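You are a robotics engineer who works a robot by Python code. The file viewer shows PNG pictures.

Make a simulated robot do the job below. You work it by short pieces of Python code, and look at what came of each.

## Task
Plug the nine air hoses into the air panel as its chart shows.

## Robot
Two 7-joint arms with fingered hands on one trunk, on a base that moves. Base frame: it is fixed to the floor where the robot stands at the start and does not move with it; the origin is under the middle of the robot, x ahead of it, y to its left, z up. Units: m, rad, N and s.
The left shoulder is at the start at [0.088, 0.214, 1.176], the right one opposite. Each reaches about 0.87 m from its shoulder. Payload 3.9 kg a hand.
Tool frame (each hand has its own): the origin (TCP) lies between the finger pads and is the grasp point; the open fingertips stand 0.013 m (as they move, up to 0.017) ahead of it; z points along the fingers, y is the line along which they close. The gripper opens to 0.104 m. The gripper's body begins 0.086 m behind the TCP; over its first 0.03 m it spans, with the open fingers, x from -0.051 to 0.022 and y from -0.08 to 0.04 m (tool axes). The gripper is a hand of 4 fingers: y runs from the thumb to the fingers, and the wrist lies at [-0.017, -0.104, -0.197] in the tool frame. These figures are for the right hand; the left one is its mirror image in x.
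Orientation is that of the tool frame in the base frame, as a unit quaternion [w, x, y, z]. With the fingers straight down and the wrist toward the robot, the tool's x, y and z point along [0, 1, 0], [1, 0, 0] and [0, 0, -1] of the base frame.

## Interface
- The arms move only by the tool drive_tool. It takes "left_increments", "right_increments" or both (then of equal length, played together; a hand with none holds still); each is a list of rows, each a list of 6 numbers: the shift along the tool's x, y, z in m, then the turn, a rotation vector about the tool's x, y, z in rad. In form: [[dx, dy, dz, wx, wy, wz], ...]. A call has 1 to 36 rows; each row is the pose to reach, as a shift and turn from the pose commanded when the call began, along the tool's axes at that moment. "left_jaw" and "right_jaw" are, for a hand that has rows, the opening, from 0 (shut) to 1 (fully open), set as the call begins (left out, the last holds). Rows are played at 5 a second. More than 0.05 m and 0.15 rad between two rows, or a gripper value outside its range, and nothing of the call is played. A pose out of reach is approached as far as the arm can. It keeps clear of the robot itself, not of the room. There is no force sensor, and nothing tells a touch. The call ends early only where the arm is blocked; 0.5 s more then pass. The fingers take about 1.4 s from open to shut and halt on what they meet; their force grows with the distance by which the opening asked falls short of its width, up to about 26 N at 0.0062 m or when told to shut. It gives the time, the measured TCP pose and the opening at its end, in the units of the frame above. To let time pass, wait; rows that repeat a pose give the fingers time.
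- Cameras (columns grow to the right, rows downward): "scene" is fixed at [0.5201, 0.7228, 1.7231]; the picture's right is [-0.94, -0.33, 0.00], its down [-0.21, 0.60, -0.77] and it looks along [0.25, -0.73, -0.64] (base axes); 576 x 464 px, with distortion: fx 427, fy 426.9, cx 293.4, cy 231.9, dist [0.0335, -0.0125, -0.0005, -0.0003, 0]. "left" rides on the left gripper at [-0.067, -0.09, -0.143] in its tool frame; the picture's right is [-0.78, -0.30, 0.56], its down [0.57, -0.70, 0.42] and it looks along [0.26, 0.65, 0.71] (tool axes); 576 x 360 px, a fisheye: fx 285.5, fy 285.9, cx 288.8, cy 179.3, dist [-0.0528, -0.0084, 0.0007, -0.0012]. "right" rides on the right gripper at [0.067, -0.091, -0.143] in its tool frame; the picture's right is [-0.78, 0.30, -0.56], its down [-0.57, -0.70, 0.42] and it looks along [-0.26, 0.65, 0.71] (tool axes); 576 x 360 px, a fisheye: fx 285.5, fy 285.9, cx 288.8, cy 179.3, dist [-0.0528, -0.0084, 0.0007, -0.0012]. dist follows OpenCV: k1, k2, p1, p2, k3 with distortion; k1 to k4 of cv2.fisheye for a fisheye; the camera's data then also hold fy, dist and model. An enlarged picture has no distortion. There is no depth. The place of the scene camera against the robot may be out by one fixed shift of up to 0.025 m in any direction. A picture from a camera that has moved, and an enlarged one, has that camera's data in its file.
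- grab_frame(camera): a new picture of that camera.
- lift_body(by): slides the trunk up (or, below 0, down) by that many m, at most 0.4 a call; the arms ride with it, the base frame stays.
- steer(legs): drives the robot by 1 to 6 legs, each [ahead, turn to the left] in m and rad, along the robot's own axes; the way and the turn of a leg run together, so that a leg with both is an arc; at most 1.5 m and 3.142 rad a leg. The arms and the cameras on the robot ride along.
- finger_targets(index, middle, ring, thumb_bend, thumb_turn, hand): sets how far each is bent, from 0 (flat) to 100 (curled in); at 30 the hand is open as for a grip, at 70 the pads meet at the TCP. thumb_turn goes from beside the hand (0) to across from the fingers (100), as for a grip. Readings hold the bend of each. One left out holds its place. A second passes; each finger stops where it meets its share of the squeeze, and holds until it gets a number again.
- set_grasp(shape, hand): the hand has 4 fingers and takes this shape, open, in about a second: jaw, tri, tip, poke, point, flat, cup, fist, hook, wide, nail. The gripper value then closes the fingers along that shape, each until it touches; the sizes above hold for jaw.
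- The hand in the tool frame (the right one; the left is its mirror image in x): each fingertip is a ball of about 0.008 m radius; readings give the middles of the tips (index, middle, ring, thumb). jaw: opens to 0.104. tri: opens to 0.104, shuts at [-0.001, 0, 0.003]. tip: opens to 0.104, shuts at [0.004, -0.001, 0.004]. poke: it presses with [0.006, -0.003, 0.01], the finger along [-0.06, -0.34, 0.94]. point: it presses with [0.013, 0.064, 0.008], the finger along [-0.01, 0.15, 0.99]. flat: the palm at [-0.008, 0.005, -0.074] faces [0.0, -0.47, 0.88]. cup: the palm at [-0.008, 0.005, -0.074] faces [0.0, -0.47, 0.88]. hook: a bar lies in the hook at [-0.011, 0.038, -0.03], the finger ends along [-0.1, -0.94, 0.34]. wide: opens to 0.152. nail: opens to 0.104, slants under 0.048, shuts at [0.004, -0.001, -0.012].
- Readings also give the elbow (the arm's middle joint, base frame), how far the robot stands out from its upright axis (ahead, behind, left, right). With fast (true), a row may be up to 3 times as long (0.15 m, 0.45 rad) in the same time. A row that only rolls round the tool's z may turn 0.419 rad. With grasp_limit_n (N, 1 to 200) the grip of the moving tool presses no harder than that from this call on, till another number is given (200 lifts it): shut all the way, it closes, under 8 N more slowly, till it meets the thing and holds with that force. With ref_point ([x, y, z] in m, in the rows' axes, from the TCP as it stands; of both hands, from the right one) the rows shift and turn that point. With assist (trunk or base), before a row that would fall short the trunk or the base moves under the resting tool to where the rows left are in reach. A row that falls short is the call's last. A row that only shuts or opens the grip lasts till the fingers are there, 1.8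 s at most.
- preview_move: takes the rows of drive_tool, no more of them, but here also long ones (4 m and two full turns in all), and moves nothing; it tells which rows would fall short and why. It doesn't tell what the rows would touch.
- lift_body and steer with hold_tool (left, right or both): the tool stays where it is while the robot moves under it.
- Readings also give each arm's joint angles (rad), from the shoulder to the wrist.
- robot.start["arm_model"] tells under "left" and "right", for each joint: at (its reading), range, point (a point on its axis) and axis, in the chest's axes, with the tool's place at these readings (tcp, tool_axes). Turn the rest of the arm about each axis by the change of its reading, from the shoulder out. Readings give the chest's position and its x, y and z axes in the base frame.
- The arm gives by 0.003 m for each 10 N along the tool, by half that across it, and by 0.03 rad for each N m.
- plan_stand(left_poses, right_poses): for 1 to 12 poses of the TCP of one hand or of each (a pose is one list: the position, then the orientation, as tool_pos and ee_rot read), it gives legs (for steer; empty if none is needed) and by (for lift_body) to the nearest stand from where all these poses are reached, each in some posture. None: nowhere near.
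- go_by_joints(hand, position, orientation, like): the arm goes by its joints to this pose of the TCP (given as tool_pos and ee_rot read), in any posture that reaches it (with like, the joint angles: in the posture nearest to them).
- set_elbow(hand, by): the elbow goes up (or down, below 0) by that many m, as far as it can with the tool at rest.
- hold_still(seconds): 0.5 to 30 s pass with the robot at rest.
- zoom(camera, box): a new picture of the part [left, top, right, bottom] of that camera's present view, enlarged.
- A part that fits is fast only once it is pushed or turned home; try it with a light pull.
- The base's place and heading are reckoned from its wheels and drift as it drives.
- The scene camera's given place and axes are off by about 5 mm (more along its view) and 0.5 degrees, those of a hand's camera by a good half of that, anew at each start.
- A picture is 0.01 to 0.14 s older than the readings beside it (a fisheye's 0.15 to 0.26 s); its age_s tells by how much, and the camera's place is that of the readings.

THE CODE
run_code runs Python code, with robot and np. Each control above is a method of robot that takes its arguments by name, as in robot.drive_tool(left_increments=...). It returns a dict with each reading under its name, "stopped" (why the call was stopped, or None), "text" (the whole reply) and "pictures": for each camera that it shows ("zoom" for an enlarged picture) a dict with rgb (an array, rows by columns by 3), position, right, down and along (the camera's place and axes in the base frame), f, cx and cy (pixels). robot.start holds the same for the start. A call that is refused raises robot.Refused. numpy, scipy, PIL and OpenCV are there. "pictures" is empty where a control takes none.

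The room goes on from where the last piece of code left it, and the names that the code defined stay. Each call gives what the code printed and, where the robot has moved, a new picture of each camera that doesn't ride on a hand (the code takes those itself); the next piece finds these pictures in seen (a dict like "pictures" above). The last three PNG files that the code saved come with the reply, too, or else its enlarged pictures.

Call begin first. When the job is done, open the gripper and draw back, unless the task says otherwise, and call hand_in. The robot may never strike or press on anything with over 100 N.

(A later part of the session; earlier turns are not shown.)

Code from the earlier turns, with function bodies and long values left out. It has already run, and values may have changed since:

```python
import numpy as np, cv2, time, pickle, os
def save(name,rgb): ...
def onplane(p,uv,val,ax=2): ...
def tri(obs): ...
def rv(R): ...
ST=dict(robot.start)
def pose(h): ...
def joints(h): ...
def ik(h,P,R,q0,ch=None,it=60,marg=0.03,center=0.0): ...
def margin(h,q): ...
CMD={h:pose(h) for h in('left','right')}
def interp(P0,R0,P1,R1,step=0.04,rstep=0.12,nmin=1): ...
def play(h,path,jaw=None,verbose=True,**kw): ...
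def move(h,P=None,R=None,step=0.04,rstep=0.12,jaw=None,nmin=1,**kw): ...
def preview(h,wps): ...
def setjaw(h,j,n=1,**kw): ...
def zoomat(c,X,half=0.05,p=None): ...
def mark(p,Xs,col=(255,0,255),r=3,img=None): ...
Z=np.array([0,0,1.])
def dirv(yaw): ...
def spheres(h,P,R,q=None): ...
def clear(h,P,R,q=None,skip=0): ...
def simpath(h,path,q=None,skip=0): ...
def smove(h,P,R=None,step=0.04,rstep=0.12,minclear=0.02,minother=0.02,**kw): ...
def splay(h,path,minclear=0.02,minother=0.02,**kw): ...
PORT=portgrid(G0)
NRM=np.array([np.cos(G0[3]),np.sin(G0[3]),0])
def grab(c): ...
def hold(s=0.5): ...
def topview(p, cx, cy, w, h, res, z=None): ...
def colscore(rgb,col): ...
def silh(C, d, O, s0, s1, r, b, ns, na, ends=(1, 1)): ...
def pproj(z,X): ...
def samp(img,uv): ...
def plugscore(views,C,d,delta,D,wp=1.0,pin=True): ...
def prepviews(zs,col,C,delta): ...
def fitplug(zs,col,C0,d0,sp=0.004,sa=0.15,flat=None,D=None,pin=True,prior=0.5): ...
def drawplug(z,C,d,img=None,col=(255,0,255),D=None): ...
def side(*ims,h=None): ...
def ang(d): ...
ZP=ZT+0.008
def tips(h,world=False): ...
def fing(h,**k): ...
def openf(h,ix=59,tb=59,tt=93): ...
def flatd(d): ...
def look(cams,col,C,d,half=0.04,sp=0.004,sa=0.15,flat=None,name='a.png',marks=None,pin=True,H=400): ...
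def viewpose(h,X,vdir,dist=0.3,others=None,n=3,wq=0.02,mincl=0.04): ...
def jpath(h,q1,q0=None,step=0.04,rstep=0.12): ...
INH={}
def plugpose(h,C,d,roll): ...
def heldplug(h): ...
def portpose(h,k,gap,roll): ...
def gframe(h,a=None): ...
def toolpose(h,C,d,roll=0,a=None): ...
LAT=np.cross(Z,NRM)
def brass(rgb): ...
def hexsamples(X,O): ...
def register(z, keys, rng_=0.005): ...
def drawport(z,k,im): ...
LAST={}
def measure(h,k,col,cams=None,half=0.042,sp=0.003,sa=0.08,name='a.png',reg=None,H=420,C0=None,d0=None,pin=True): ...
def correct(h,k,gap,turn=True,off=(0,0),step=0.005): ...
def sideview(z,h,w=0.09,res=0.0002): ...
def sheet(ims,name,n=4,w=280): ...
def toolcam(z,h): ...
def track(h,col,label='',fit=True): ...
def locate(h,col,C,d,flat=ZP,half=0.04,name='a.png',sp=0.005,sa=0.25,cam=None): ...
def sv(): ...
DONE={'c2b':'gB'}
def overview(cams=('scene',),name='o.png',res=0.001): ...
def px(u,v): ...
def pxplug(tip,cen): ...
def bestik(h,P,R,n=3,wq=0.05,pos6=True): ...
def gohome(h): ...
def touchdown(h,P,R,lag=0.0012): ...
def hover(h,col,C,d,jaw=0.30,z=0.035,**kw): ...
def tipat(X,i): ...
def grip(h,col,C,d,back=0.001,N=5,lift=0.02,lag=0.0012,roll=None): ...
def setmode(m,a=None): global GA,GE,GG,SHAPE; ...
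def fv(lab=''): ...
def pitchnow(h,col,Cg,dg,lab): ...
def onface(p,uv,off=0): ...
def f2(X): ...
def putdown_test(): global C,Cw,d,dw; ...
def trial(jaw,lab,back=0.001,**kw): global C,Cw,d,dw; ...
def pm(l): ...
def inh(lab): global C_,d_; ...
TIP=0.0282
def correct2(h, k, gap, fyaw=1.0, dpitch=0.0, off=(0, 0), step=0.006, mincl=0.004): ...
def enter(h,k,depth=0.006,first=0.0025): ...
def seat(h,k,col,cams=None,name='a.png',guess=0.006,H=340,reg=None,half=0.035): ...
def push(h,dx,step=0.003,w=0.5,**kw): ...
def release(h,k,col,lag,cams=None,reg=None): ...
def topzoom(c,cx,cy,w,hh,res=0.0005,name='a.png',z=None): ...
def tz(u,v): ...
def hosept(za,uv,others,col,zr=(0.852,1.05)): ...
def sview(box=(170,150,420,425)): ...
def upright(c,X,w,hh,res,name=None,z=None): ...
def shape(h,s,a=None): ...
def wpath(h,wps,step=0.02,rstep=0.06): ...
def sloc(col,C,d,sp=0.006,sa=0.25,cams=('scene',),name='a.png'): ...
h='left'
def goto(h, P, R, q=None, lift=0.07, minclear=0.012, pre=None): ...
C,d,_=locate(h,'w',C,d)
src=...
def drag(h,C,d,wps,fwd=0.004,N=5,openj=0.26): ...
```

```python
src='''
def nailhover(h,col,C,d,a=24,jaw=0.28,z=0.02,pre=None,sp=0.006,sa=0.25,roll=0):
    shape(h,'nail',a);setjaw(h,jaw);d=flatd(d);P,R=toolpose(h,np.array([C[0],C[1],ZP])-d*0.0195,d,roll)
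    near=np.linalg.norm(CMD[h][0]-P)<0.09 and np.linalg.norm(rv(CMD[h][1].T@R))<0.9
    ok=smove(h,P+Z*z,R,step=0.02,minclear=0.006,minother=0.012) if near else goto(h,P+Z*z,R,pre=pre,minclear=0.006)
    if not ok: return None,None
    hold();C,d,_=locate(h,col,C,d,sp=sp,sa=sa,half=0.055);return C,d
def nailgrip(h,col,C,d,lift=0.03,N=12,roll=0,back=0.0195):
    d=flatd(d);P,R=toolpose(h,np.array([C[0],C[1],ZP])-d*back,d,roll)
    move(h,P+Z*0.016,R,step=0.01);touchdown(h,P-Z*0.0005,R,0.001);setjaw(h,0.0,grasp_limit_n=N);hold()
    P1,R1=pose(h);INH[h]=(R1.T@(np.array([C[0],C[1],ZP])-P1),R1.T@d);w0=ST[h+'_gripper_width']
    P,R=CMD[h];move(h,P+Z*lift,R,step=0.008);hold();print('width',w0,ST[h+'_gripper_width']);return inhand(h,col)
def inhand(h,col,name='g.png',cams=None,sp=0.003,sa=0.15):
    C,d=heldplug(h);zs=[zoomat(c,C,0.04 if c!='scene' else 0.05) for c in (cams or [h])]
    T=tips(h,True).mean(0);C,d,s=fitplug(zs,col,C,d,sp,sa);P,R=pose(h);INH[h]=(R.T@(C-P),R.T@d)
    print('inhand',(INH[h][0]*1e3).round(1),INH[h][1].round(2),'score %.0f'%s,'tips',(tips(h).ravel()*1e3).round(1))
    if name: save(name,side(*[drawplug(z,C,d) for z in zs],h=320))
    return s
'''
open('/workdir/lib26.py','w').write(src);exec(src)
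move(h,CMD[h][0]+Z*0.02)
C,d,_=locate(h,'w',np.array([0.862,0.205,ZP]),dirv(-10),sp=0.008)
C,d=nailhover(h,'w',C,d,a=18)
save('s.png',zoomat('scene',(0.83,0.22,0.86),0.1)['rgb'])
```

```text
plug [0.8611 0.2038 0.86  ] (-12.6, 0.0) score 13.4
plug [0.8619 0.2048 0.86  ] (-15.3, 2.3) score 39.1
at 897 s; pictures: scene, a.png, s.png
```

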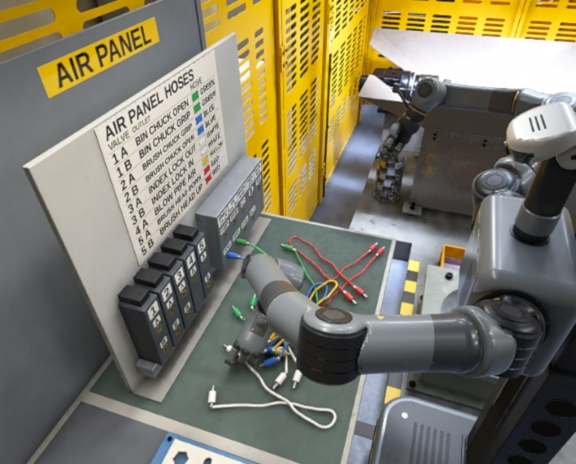

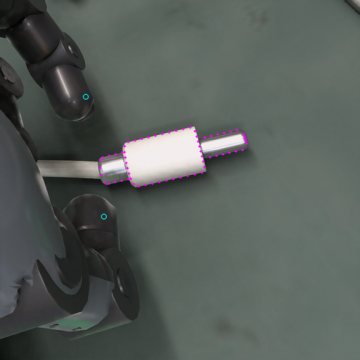

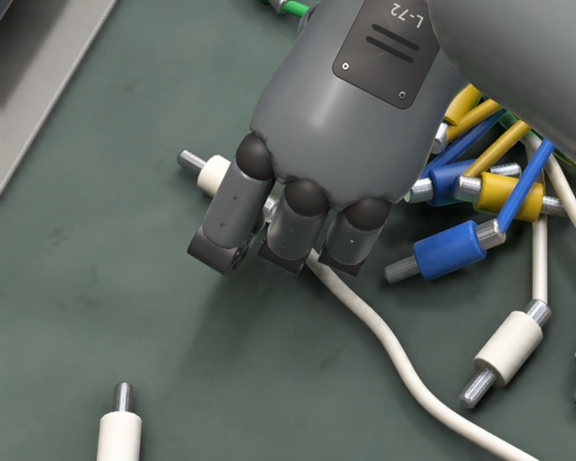

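```python
s=nailgrip(h,'w',C,d)
hold(2);inhand(h,'w','g2.png',cams=['left','scene'])
for r in (20,27,34):
    P,R=portpose(h,'3B',-0.0157,r);q=bestik(h,P,R);print(r,None if q is None else (margin(h,q),clear(h,P,R,q)),spheres(h,P,R)[12])
```

```text
touch lag [np.float64(0.8), np.float64(1.0)] tips z [0.8591 0.8605]
width 0.0021 0.0001
inhand [-23.4  -7.2  -2. ] [-0.89  0.07  0.46] score 51 tips [ -8.1   5.6 -11.2   1.  -13.2 -12.7]
inhand [-23.1  -6.7  -1.2] [-0.89  0.06  0.46] score 34 tips [ -9.1   4.6 -10.4   1.  -13.2 -12.7]
20 (0.7506860923385843, (0.01970309494862666, (2, 2))) [0.9217 0.1748 1.1267 0.02  ]
27 (0.8250135512823447, (0.01970309494862666, (2, 2))) [0.9212 0.1967 1.1288 0.02  ]
34 (0.9032521865578624, (0.01970309494862666, (2, 2))) [0.9207 0.2187 1.1281 0.02  ]
at 906 s; pictures: scene, g.png, g2.png
```

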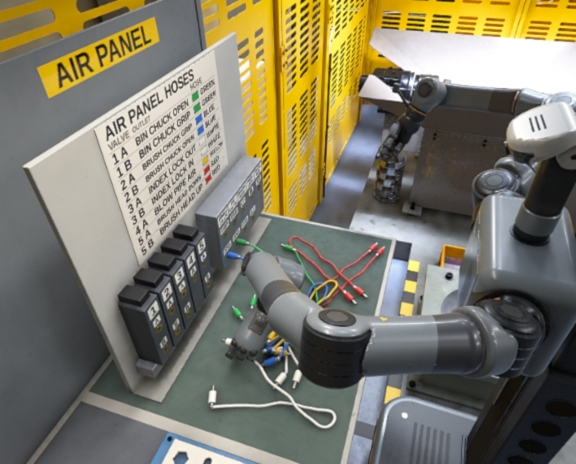

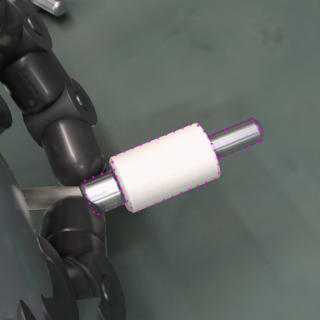

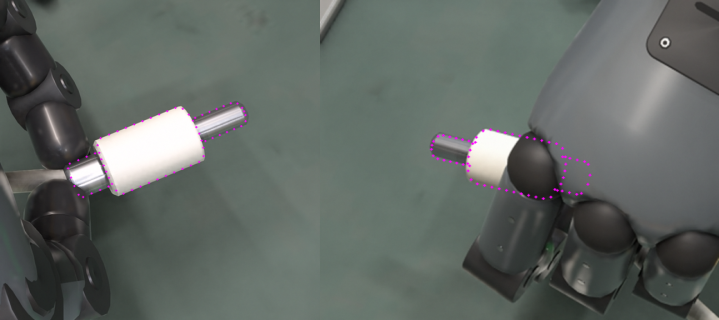

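```python
k='3B';o='right'
P,R=portpose(h,k,0.015,27);q=bestik(h,P,R)
Po,Ro,qo=viewpose(o,PORT[k],[-0.42,-0.8,0.42],0.32,others=spheres(h,P,R,q))
path=wpath(h,[(P-NRM*0.05+Z*0.0,R),(P,R)],0.02,0.08);print(splay(h,path,minclear=0.012))
print(splay(o,jpath(o,qo),minclear=0.015));hold()
measure(h,k,'w',sp=0.004,sa=0.12);print(tips(h).ravel())
```

```text
view right cost 0.001 dir [-0.41 -0.8   0.43] dist 0.32 q [ 1.11  1.01 -1.22  1.77 -0.68  0.77 -1.18] P [0.745 0.092 1.032]
True
True
 reg left [-1.3  0.3 -0.6] q 0.60; reg right [ 1.8 -0.7  0.4] q 0.55;
 tip gap 14.2 left 1.5 up -3.4 | yaw 1.1 pitch -2.6 | score 35 | inhand [-24.7  -4.1  -0.2] [-0.87  0.1   0.48] w 0.0001
[-0.0091  0.0046 -0.0104  0.001  -0.0132 -0.0127]
at 914 s; pictures: scene, a.png
```

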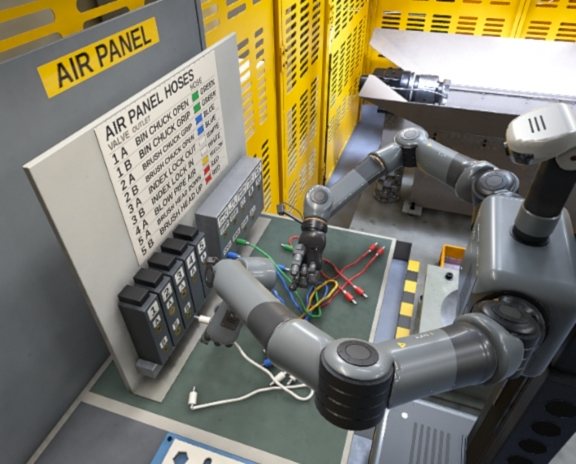

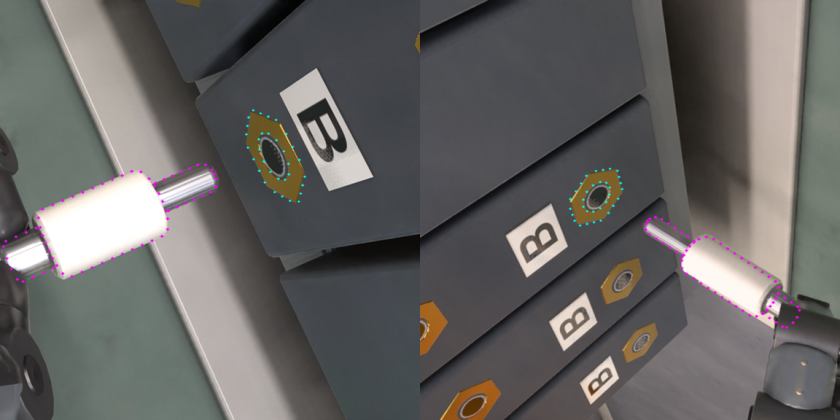

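```python
src='''
def lastang(): d=LAST['d'];return np.degrees(np.arcsin(d@LAT)),np.degrees(np.arcsin(d[2]))
def lastoff(k): T=LAST['C']+LAST['d']*TIP-PORT[k];return -T@NRM,T@LAT,T[2]
'''
open('/workdir/lib27.py','w').write(src);exec(src)
correct2(h,k,0.009,dpitch=lastang()[1]);hold();measure(h,k,'w',name=None)
correct2(h,k,0.003,fyaw=0);hold();measure(h,k,'w')
```

```text
clear 0.044 (2, 2) home 0.019 (2, 2)
 reg left [ 0.2 -0.5  0.1] q 0.59; reg right [ 1.6 -0.6  0.3] q 0.55;
 tip gap 8.3 left -0.2 up -0.2 | yaw -0.1 pitch 1.7 | score 33 | inhand [-24.2  -4.5  -0.2] [-0.88  0.08  0.46] w 0.0001
 clear 0.039 (2, 2) home 0.020 (2, 2)
 reg left [-0.1  0.5 -0. ] q 0.53; reg right [ 1.6 -0.7  0.2] q 0.47;
 tip gap 3.4 left 1.5 up 0.4 | yaw 0.1 pitch 2.5 | score 35 | inhand [-24.2  -4.4  -0.2] [-0.89  0.08  0.45] w 0.0001
at 916 s; pictures: scene, a.png
```

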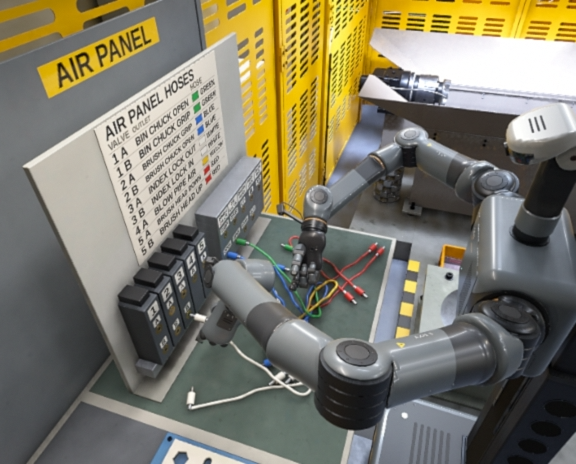

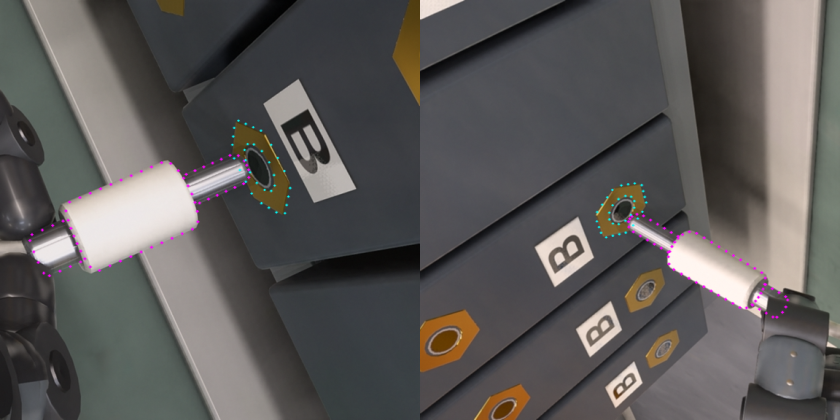

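```python
enter(h,k);dep=seat(h,k,'w')[0]
```

```text
entered; lag 0.8 lat -2.2 up -1.2 [ -6.5   4.  -12.1  -0.5 -12.2 -13.4]
 depth 4.8 of 15.7 | left -0.1 up 0.7 | yaw 1.6 pitch 0.9 | score 25
at 920 s; pictures: scene, a.png
```

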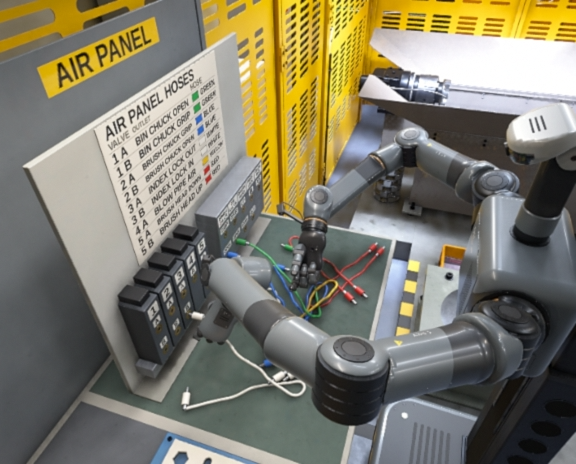

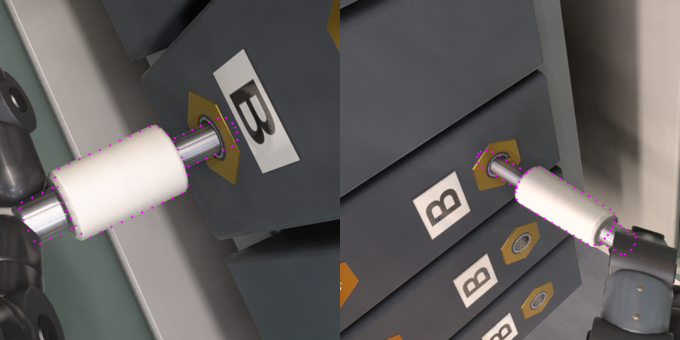

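```python
src='''
def pushin(h,k,col,dep,cams=None,maxlag=0.0095,reg=None,n=7):
    lag=0
    for i in range(n):
        lag=push(h,0.005 if i<3 else 0.003);d2=seat(h,k,col,cams,guess=min(dep+0.004,0.0157),reg=reg)[0]
        if d2>0.0150 or lag>maxlag or (d2<dep-0.003): return d2,lag
        dep=d2
    return dep,lag
'''
open('/workdir/lib28.py','w').write(src);exec(src)
dep,lag=pushin(h,k,'w',dep,n=4)
```

```text
push 0.005 lag 1.7 lat 0.9 up -2.4 [ -6.5   4.  -12.1  -0.5 -12.2 -13.4]
 depth 9.2 of 15.7 | left -0.0 up 0.6 | yaw 0.7 pitch 0.6 | score 22
push 0.005 lag 3.9 lat 0.5 up -1.0 [ -6.5   4.  -12.1   1.5 -11.9 -12.6]
 depth 11.1 of 15.7 | left 0.2 up 0.3 | yaw 0.9 pitch -1.0 | score 21
push 0.005 lag 4.2 lat 0.2 up -2.5 [ -6.5   4.  -12.1   1.5 -11.9 -12.6]
 depth 15.7 of 15.7 | left 0.7 up 0.0 | yaw 2.4 pitch -0.7 | score 23
at 925 s; pictures: scene, a.png
```

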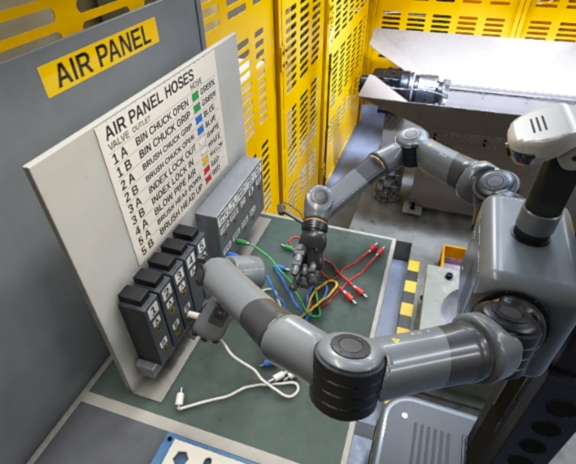

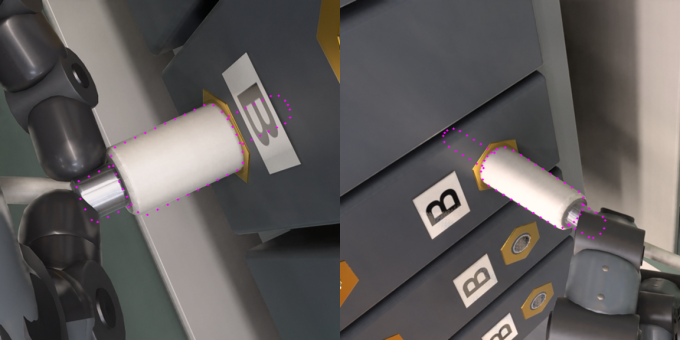

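```python
lag=push(h,0.002);seat(h,k,'w',name=None,guess=0.0157)
r=release(h,k,'w',lag);DONE[k]='wB';overview()
```

```text
push 0.002 lag 5.9 lat 0.5 up -2.8 [ -6.5   4.  -12.1   1.5 -11.9 -12.6]
 depth 15.8 of 15.7 | left 0.7 up -0.1 | yaw 2.2 pitch -0.6 | score 22
push -0.008898084501599303 lag 0.0 lat -0.0 up -2.0 [ -7.1   4.1 -10.7   1.5 -11.9 -12.6]
 depth 15.3 of 15.7 | left -1.4 up 2.6 | yaw -2.5 pitch 1.4 | score 16
 depth 16.0 of 15.7 | left -0.0 up 0.3 | yaw 0.3 pitch 0.6 | score 26
at 931 s; pictures: scene, s.png, o.png
```

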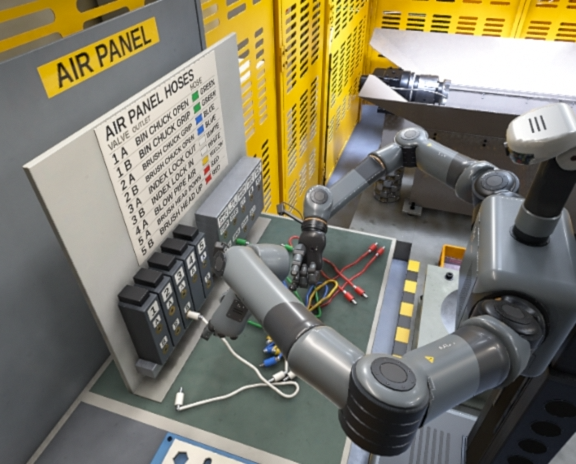

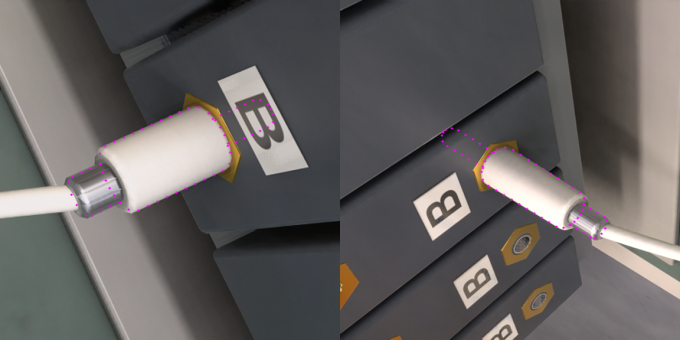

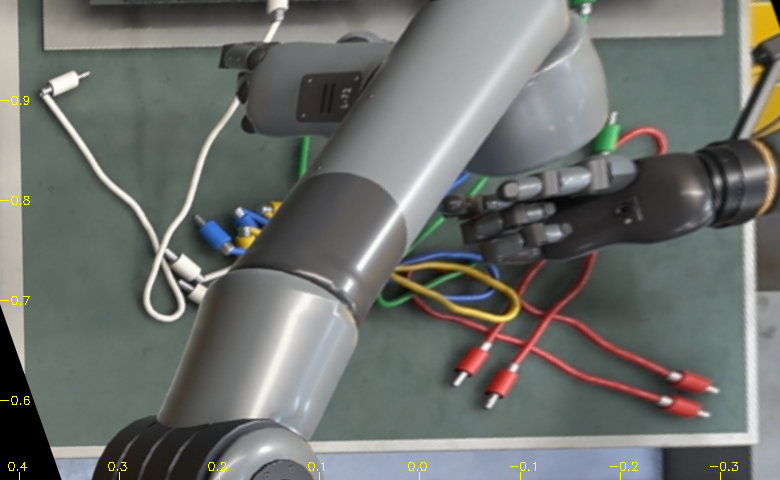

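```python
P,R=CMD['left'];smove('left',P+[-0.06,0.03,0.08],R);print(gohome('left'))
X0=np.array([0.72,0.0,0.87])
Po,Ro,qo=viewpose('right',X0,[-0.1,-0.6,0.8],0.30);print(splay('right',jpath('right',qo),minclear=0.015));hold()
zr=zoomat('right',X0,0.13);zs=zoomat('scene',X0,0.13);save('a.png',zr['rgb']);save('b.png',zs['rgb']);overview()
```

```text
True
view right cost 0.000 dir [-0.1 -0.6  0.8] dist 0.30 q [ 1.19  1.79 -1.45  2.31 -0.74  0.95 -1.58] P [ 0.592 -0.082  0.989]
True
at 937 s; pictures: scene, a.png, b.png, o.png
```

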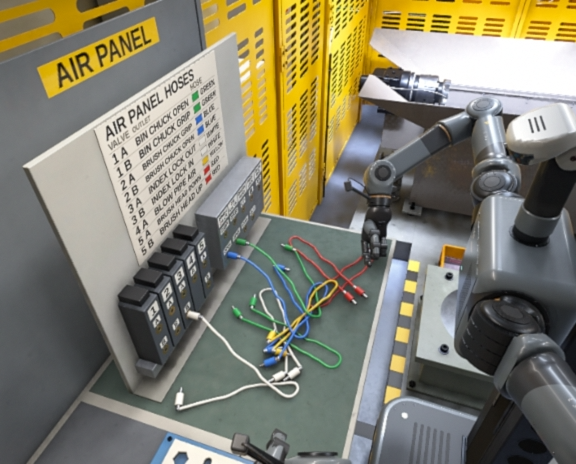

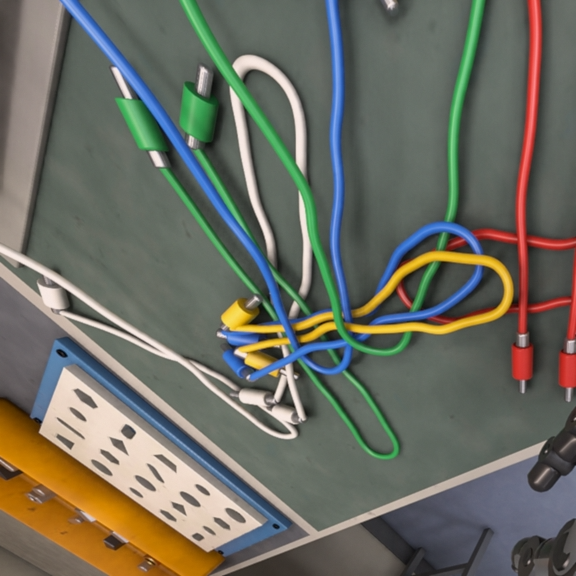

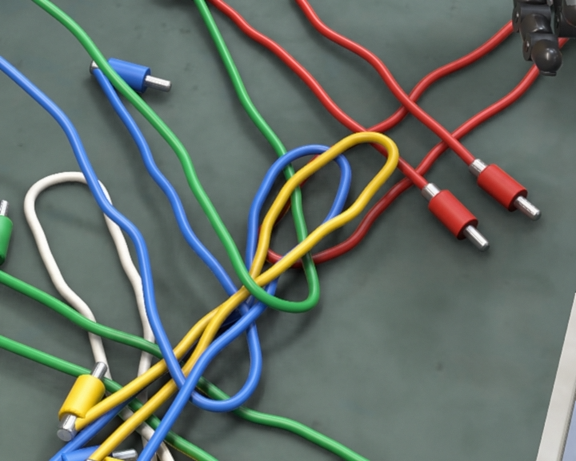

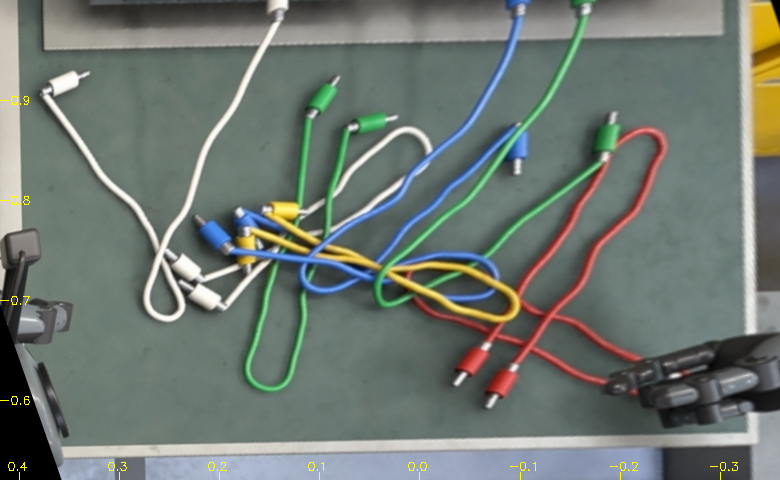

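```python
for nm,uv,col in (('y apex',(509,290),'y'),('y1',(497,264),'y'),('y2',(497,314),'y'),('y3',(450,257),'y'),('y4',(450,326),'y'),('b apex',(479,252),'b'),('b1',(460,229),'b'),('b2',(470,290),'b'),('b3',(410,240),'b'),('b4',(420,315),'b')):
    print(nm,hosept(zr,uv,[zs],col,(0.852,0.93)))
```

```text
y apex (array([ 0.6884, -0.0812,  0.875 ]), 2.9)
y1 (array([ 0.7051, -0.0808,  0.8695]), 2.8)
y2 (array([ 0.6796, -0.0623,  0.8705]), 3.1)
y3 (array([ 0.7253, -0.0518,  0.864 ]), 3.0)
y4 (array([ 0.6898, -0.0245,  0.8705]), 3.1)
b apex (array([ 0.7171, -0.0728,  0.866 ]), -0.4)
b1 (array([ 0.7346, -0.0674,  0.861 ]), 3.0)
b2 (array([ 0.7018, -0.0535,  0.8685]), 3.5)
b3 (array([ 0.7501, -0.0267,  0.8535]), -0.2)
b4 (array([ 0.7053, -0.0321,  0.903 ]), -2.3)
at 937 s; pictures: none, as the robot has not moved
```

```python
h='right';shape(h,'tip',12);setjaw(h,0.2)
Xg=np.array([0.691,-0.080,0.871]);P,R=toolpose(h,Xg,dirv(-25),0)
print(goto(h,P+Z*0.025,R));hold()
z1=zoomat(h,Xg,0.05);z2=zoomat('scene',Xg,0.06);T=tips(h,True);print(T)
save('a.png',side(mark(z1,np.vstack([T-Z*0.025,Xg]),r=6),mark(z2,np.vstack([T-Z*0.025,Xg]),r=6),h=420))
```

```text
True
[[ 0.6817 -0.0978  0.8965]
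 [ 0.6987 -0.0641  0.8966]]
at 945 s; pictures: scene, a.png
```

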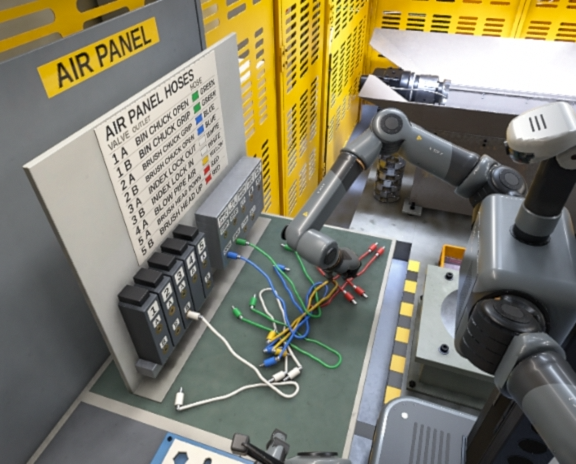

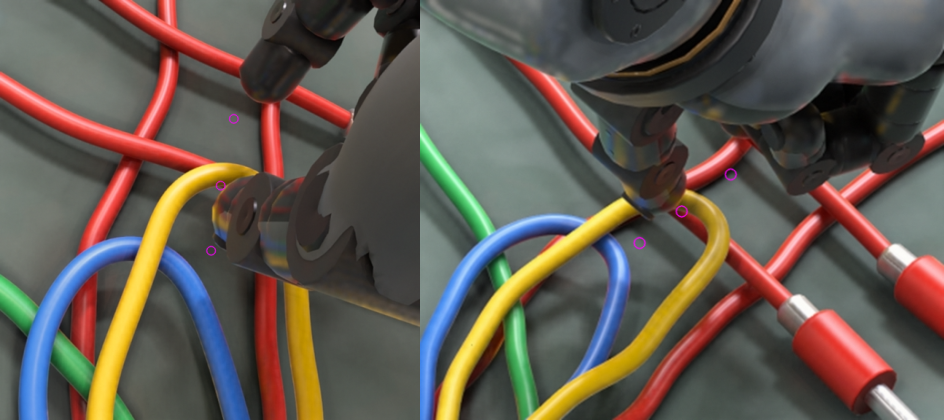

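```python
move(h,P+[0,-0.002,-0.002],R,step=0.008);setjaw(h,0.0,grasp_limit_n=12);hold();print(ST[h+'_gripper_width'],tips(h))
wps=[toolpose(h,c,dirv(y_),r) for c,y_,r in (((0.691,-0.085,0.895),-22,5),((0.685,-0.12,0.94),-15,15),((0.685,-0.15,0.99),-10,25))]
print(splay(h,wpath(h,wps,0.012),minclear=0.005));hold();print(ST[h+'_gripper_width'])
save('s.png',zoomat('scene',(0.75,0.02,0.9),0.2)['rgb']);save('a.png',grab(h)['rgb'])
```

```text
0.0 [[ 0.0066  0.0042  0.0053]
 [-0.0003 -0.0087  0.0045]]
True
0.0
at 952 s; pictures: scene, s.png, a.png
```

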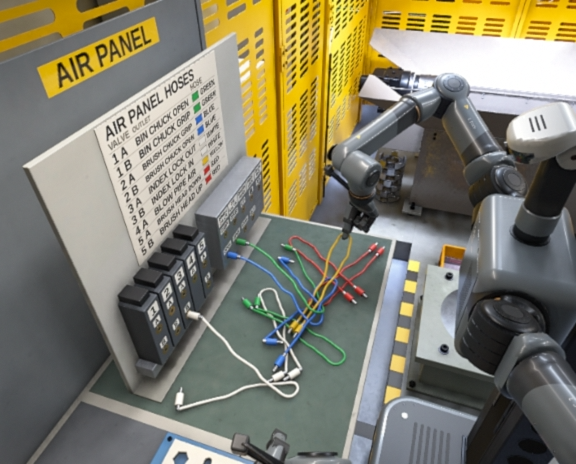

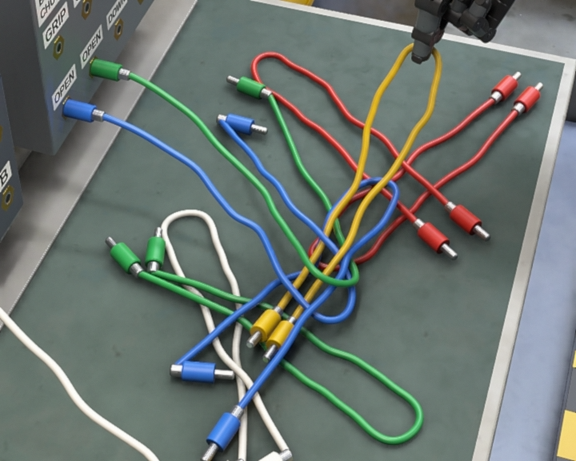

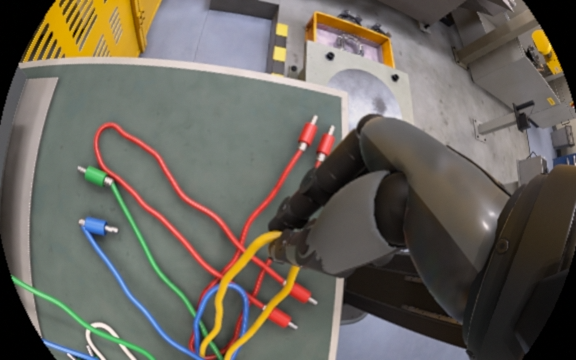

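```python
wps=[toolpose(h,c,dirv(y_),r) for c,y_,r in (((0.69,-0.19,1.05),-5,40),((0.70,-0.215,1.10),0,50))]
print(splay(h,wpath(h,wps,0.01),minclear=0.005));hold();print(ST[h+'_gripper_width'])
save('s.png',zoomat('scene',(0.75,-0.02,0.93),0.2)['rgb'])
```

```text
True
0.0
at 956 s; pictures: scene, s.png
```

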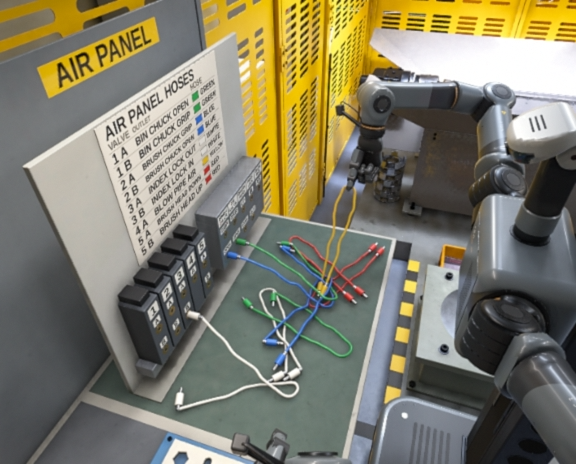

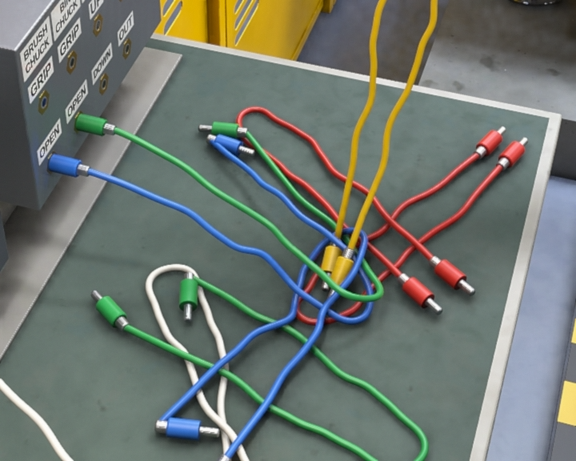

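```python
wps=[toolpose(h,c,dirv(y_),r) for c,y_,r in (((0.71,-0.20,1.16),3,62),((0.72,-0.15,1.24),5,75),((0.72,-0.10,1.32),5,80))]
print(splay(h,wpath(h,wps,0.01),minclear=0.005));hold(2);print(ST[h+'_gripper_width'])
save('s.png',zoomat('scene',(0.75,-0.02,1.0),0.25)['rgb']);overview()
```

```text
True
0.0
at 965 s; pictures: scene, s.png, o.png
```

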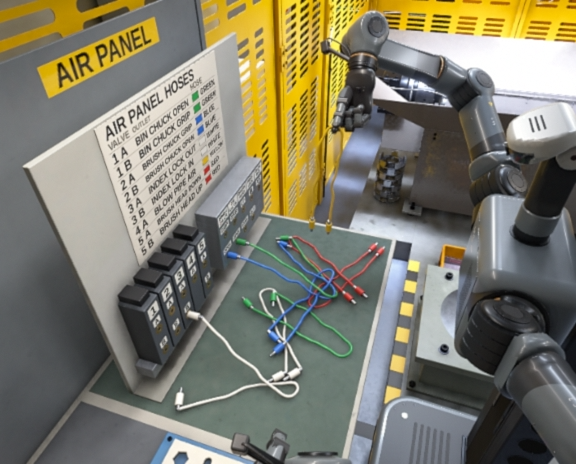

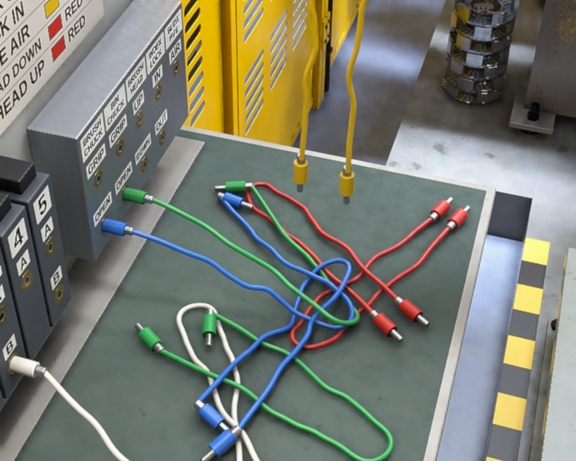

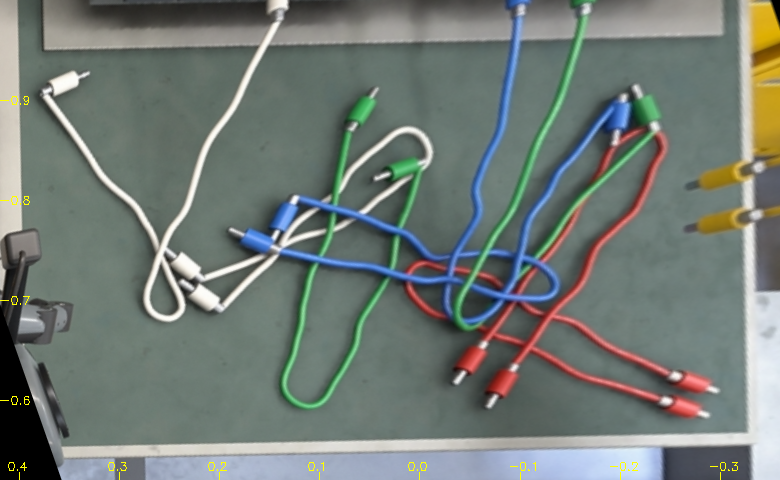

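```python
wps=[toolpose(h,c,dirv(y_),r) for c,y_,r in (((0.76,0.15,1.31),5,84),((0.81,0.33,1.25),5,88))]
print(splay(h,wpath(h,wps,0.012)));hold(4)
zs=zoomat('scene',(0.82,0.35,0.96),0.09);zl=zoomat('left',(0.82,0.35,0.96),0.09)
save('a.png',side(zs['rgb'],cv2.resize(zl['rgb'],(461,461)),h=461))
```

```text
True
at 982 s; pictures: scene, a.png
```

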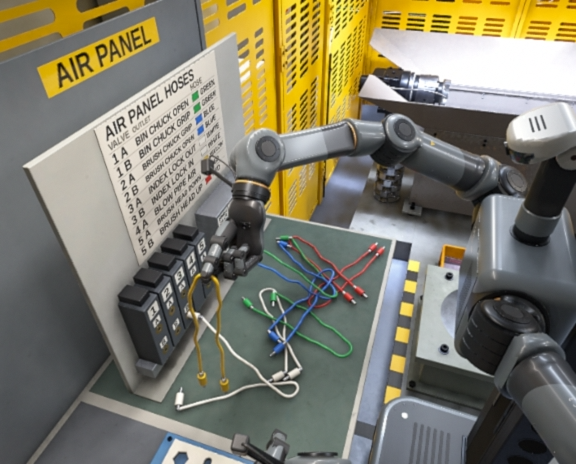

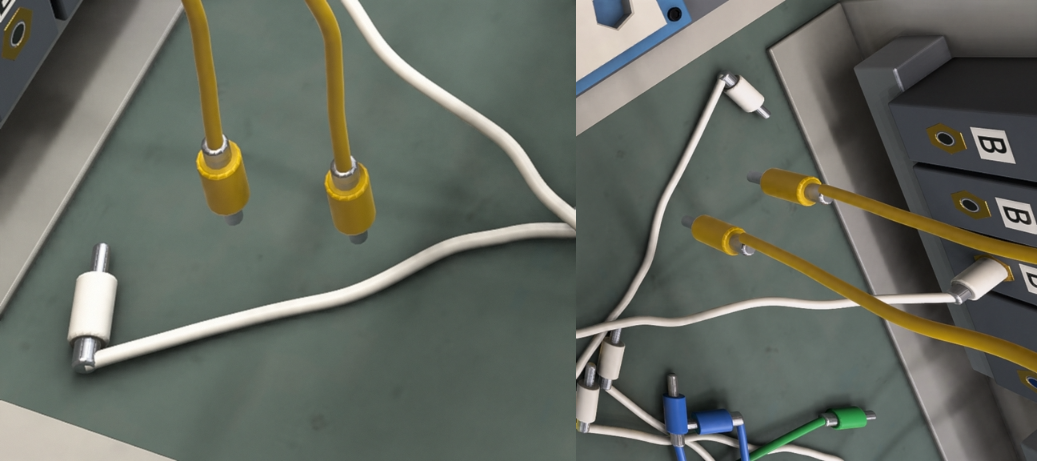

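```python
f=576/461
print(tri([(zs,(236,224)),(zl,((748-576)*f,178*f))]));print(tri([(zs,(359,243)),(zl,((682-576)*f,221*f))]));print(tips(h,True))
wps=[toolpose(h,c,dirv(5),r) for c,r in (((0.82,0.36,1.20),88),((0.82,0.36,1.185),88),((0.77,0.36,1.16),88),((0.72,0.355,1.125),86),((0.65,0.345,1.05),75),((0.60,0.33,0.97),58),((0.58,0.32,0.91),48))]
path=wpath(h,wps,0.03);print(simpath(h,path));print(preview(h,path)['text'])
```

```text
(array([0.8613, 0.3283, 0.9055]), [0.000559832732400923, 0.0005598327324008885])
(array([0.8329, 0.2933, 0.8517]), [0.0013044267934571466, 0.0013044267934569519])
[[0.8104 0.3316 1.2449]
 [0.8066 0.3324 1.2591]]
{'err': np.float64(0.0), 'marg': 0.39, 'clear': (0.038, (0, 0)), 'other': 0.099, 'jump': 0.19, 'q': array([ 1.95, -0.01, -1.57,  1.31, -1.21,  1.08,  0.27])}
every row is in reach
right fingertips at the last pose, as now bent (base frame): [[0.581, 0.317, 0.905], [0.556, 0.281, 0.953], [0.537, 0.282, 0.96], [0.576, 0.326, 0.915]]
at 985 s; pictures: scene
```

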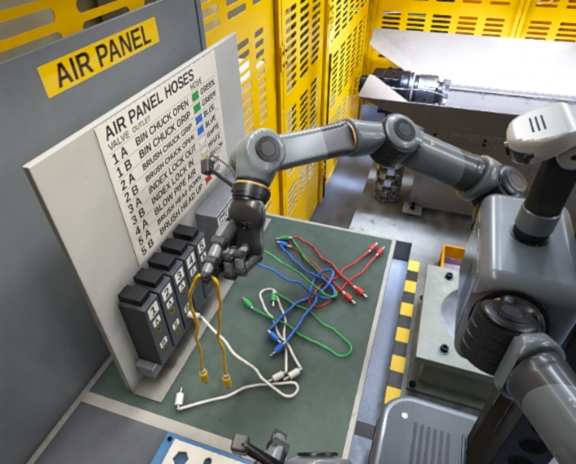

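```python
wps=[toolpose(h,c,dirv(y_),r) for c,y_,r in (((0.655,0.345,1.225),0,88),)]
print(splay(h,wpath(h,wps,0.008)));hold(4)
wps=[toolpose(h,c,dirv(y_),r) for c,y_,r in (((0.655,0.345,1.195),0,88),((0.65,0.295,1.17),-3,82),((0.64,0.24,1.135),-6,70),((0.625,0.16,1.06),-10,50))]
path=wpath(h,wps,0.008);print(simpath(h,path));print(splay(h,path));hold()
save('s.png',zoomat('scene',(0.65,0.28,0.9),0.16)['rgb']);save('l.png',grab('left')['rgb'])
```

```text
True
{'err': np.float64(0.0), 'marg': 0.7, 'clear': (0.187, (0, 0)), 'other': 0.12, 'jump': 0.08, 'q': array([ 1.98,  0.65, -1.39,  1.82, -1.15,  1.27,  0.48])}
True
at 1006 s; pictures: scene, s.png, l.png
```

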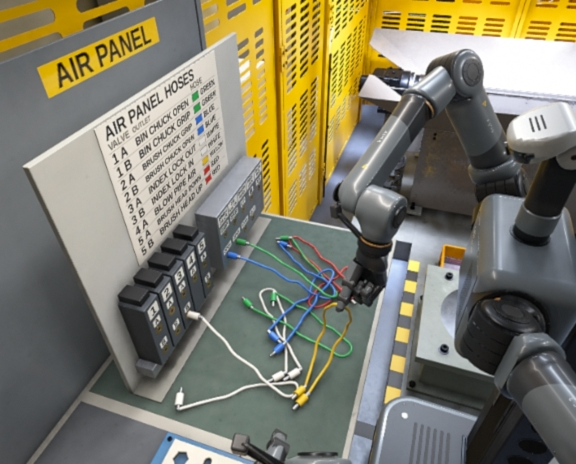

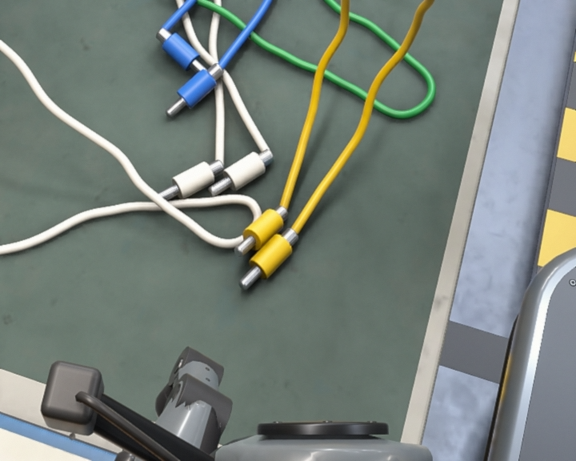

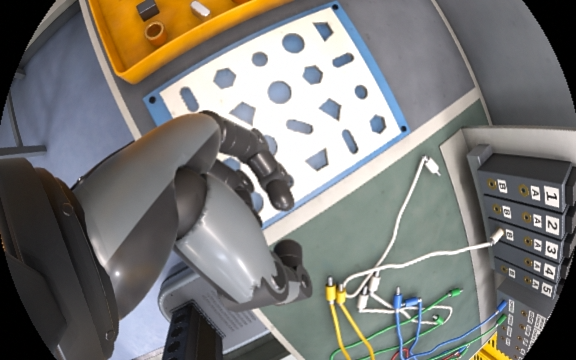

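```python
zs=zoomat('scene',(0.65,0.28,0.9),0.16);print(onplane(zs,(246,285),ZP),onplane(zs,(241,249),ZP),onplane(zs,(296,232),ZP),tips(h,True))
```

```text
[0.6731 0.296  0.86  ] [0.6847 0.2733 0.86  ] [0.6536 0.2493 0.86  ] [[0.6256 0.1563 1.0546]
 [0.6231 0.1671 1.0667]]
at 1006 s; pictures: 1732_zoom.png
```

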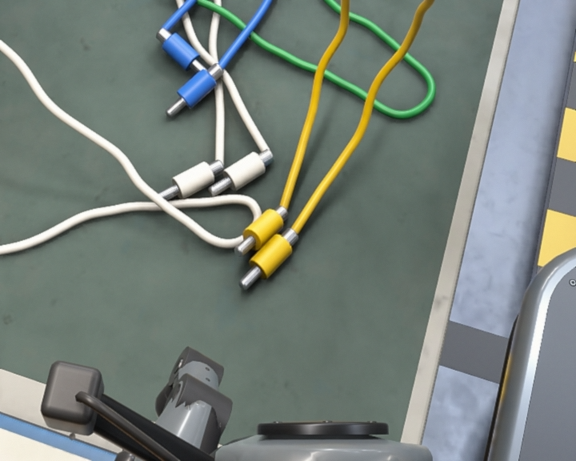

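```python
wps=[toolpose(h,c,dirv(y_),r) for c,y_,r in (((0.63,0.20,1.12),-5,65),((0.63,0.27,1.18),0,85),((0.62,0.37,1.18),0,88))]
print(splay(h,wpath(h,wps,0.008)));hold(4);save('a.png',zoomat('scene',(0.63,0.35,0.95),0.16)['rgb'])
wps=[toolpose(h,c,dirv(y_),r) for c,y_,r in (((0.62,0.37,1.145),0,88),((0.617,0.325,1.115),-3,80),((0.613,0.27,1.075),-5,65),((0.605,0.20,1.0),-8,42))]
path=wpath(h,wps,0.008);print(simpath(h,path));print(splay(h,path));hold()
save('s.png',zoomat('scene',(0.65,0.28,0.9),0.16)['rgb']);save('l.png',grab('left')['rgb'])
```

```text
True
{'err': np.float64(0.0), 'marg': 0.65, 'clear': (0.129, (0, 0)), 'other': 0.081, 'jump': 0.08, 'q': array([ 2.01,  0.39, -1.48,  1.66, -1.16,  1.3 ,  0.5 ])}
True
at 1027 s; pictures: scene, a.png, s.png, l.png
```

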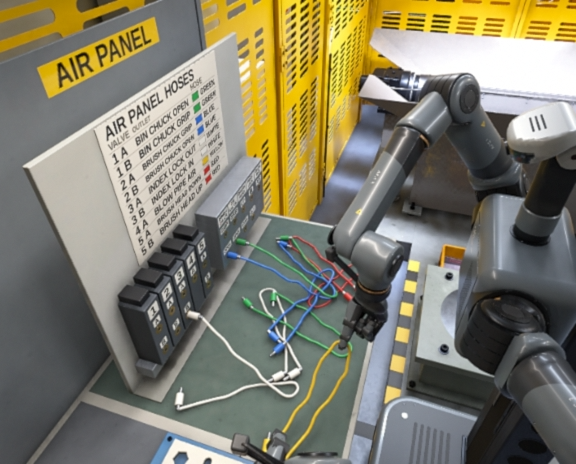

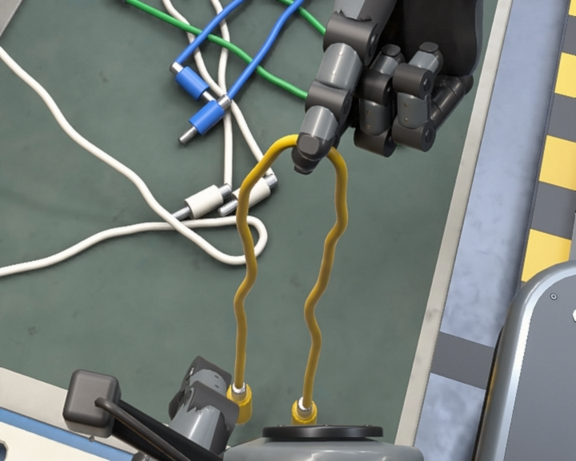

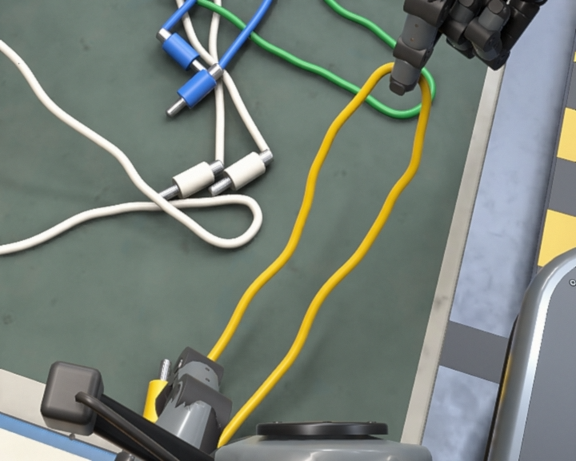

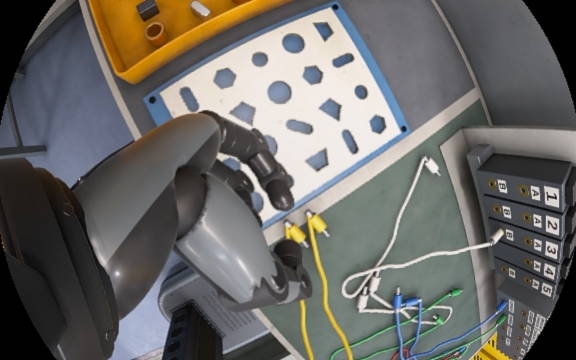

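```python
wps=[toolpose(h,c,dirv(y_),r) for c,y_,r in (((0.60,0.13,0.94),-8,22),((0.595,0.085,0.885),-8,5),((0.595,0.085,0.874),-8,0))]
path=wpath(h,wps,0.008);print(simpath(h,path));ok=splay(h,path,minclear=0.005);hold()
if ok:
    setjaw(h,0.2);P,R=CMD[h];move(h,P+Z*0.06,R,step=0.015)
    X0=np.array([0.72,-0.1,0.87]);Po,Ro,qo=viewpose('right',X0,[-0.1,-0.6,0.8],0.30);print(splay('right',jpath('right',qo),minclear=0.015));hold()
    zr=zoomat('right',X0,0.13);zs=zoomat('scene',X0,0.13);save('a.png',zr['rgb']);save('b.png',zs['rgb'])
overview()
```

```text
{'err': np.float64(0.0), 'marg': 0.39, 'clear': (0.015, (0, 0)), 'other': 0.207, 'jump': 0.19, 'q': array([ 2.05,  0.06, -1.88,  1.45, -0.98,  1.62,  0.38])}
view right cost 0.001 dir [-0.1 -0.6  0.8] dist 0.30 q [ 1.68  1.51 -1.77  1.95 -0.62  1.32  0.88] P [ 0.666 -0.142  0.994]
True
at 1040 s; pictures: scene, a.png, b.png, o.png
```

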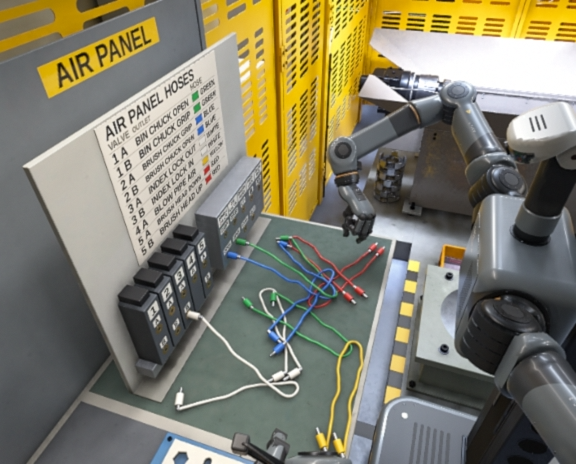

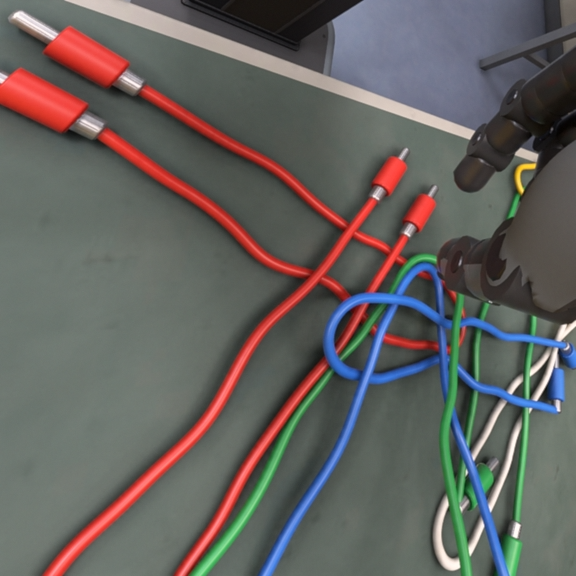

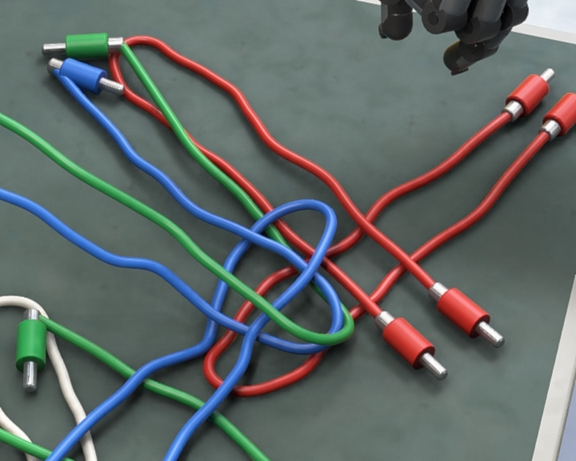

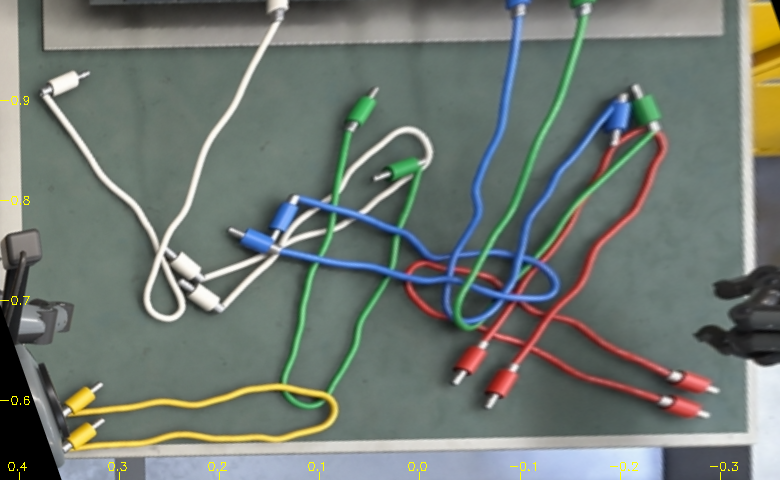

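```python
for nm,uv,col in (('apex',(329,340),'b'),('b1',(338,311),'b'),('b2',(336,366),'b'),('b3',(375,298),'b'),('b4',(385,378),'b')):
    print(nm,hosept(zr,uv,[zs],col,(0.852,0.95)))
save('a.png',zoomat('scene',(0.58,0.33,0.86),0.06)['rgb'])
```

```text
apex (array([ 0.7248, -0.1201,  0.869 ]), 2.9)
b1 (array([ 0.7091, -0.1199,  0.8745]), 3.0)
b2 (array([ 0.7419, -0.1033,  0.854 ]), 4.0)
b3 (array([ 0.7034, -0.0817,  0.8585]), 4.0)
b4 (array([ 0.7478, -0.0842,  0.878 ]), 3.1)
at 1040 s; pictures: a.png
```

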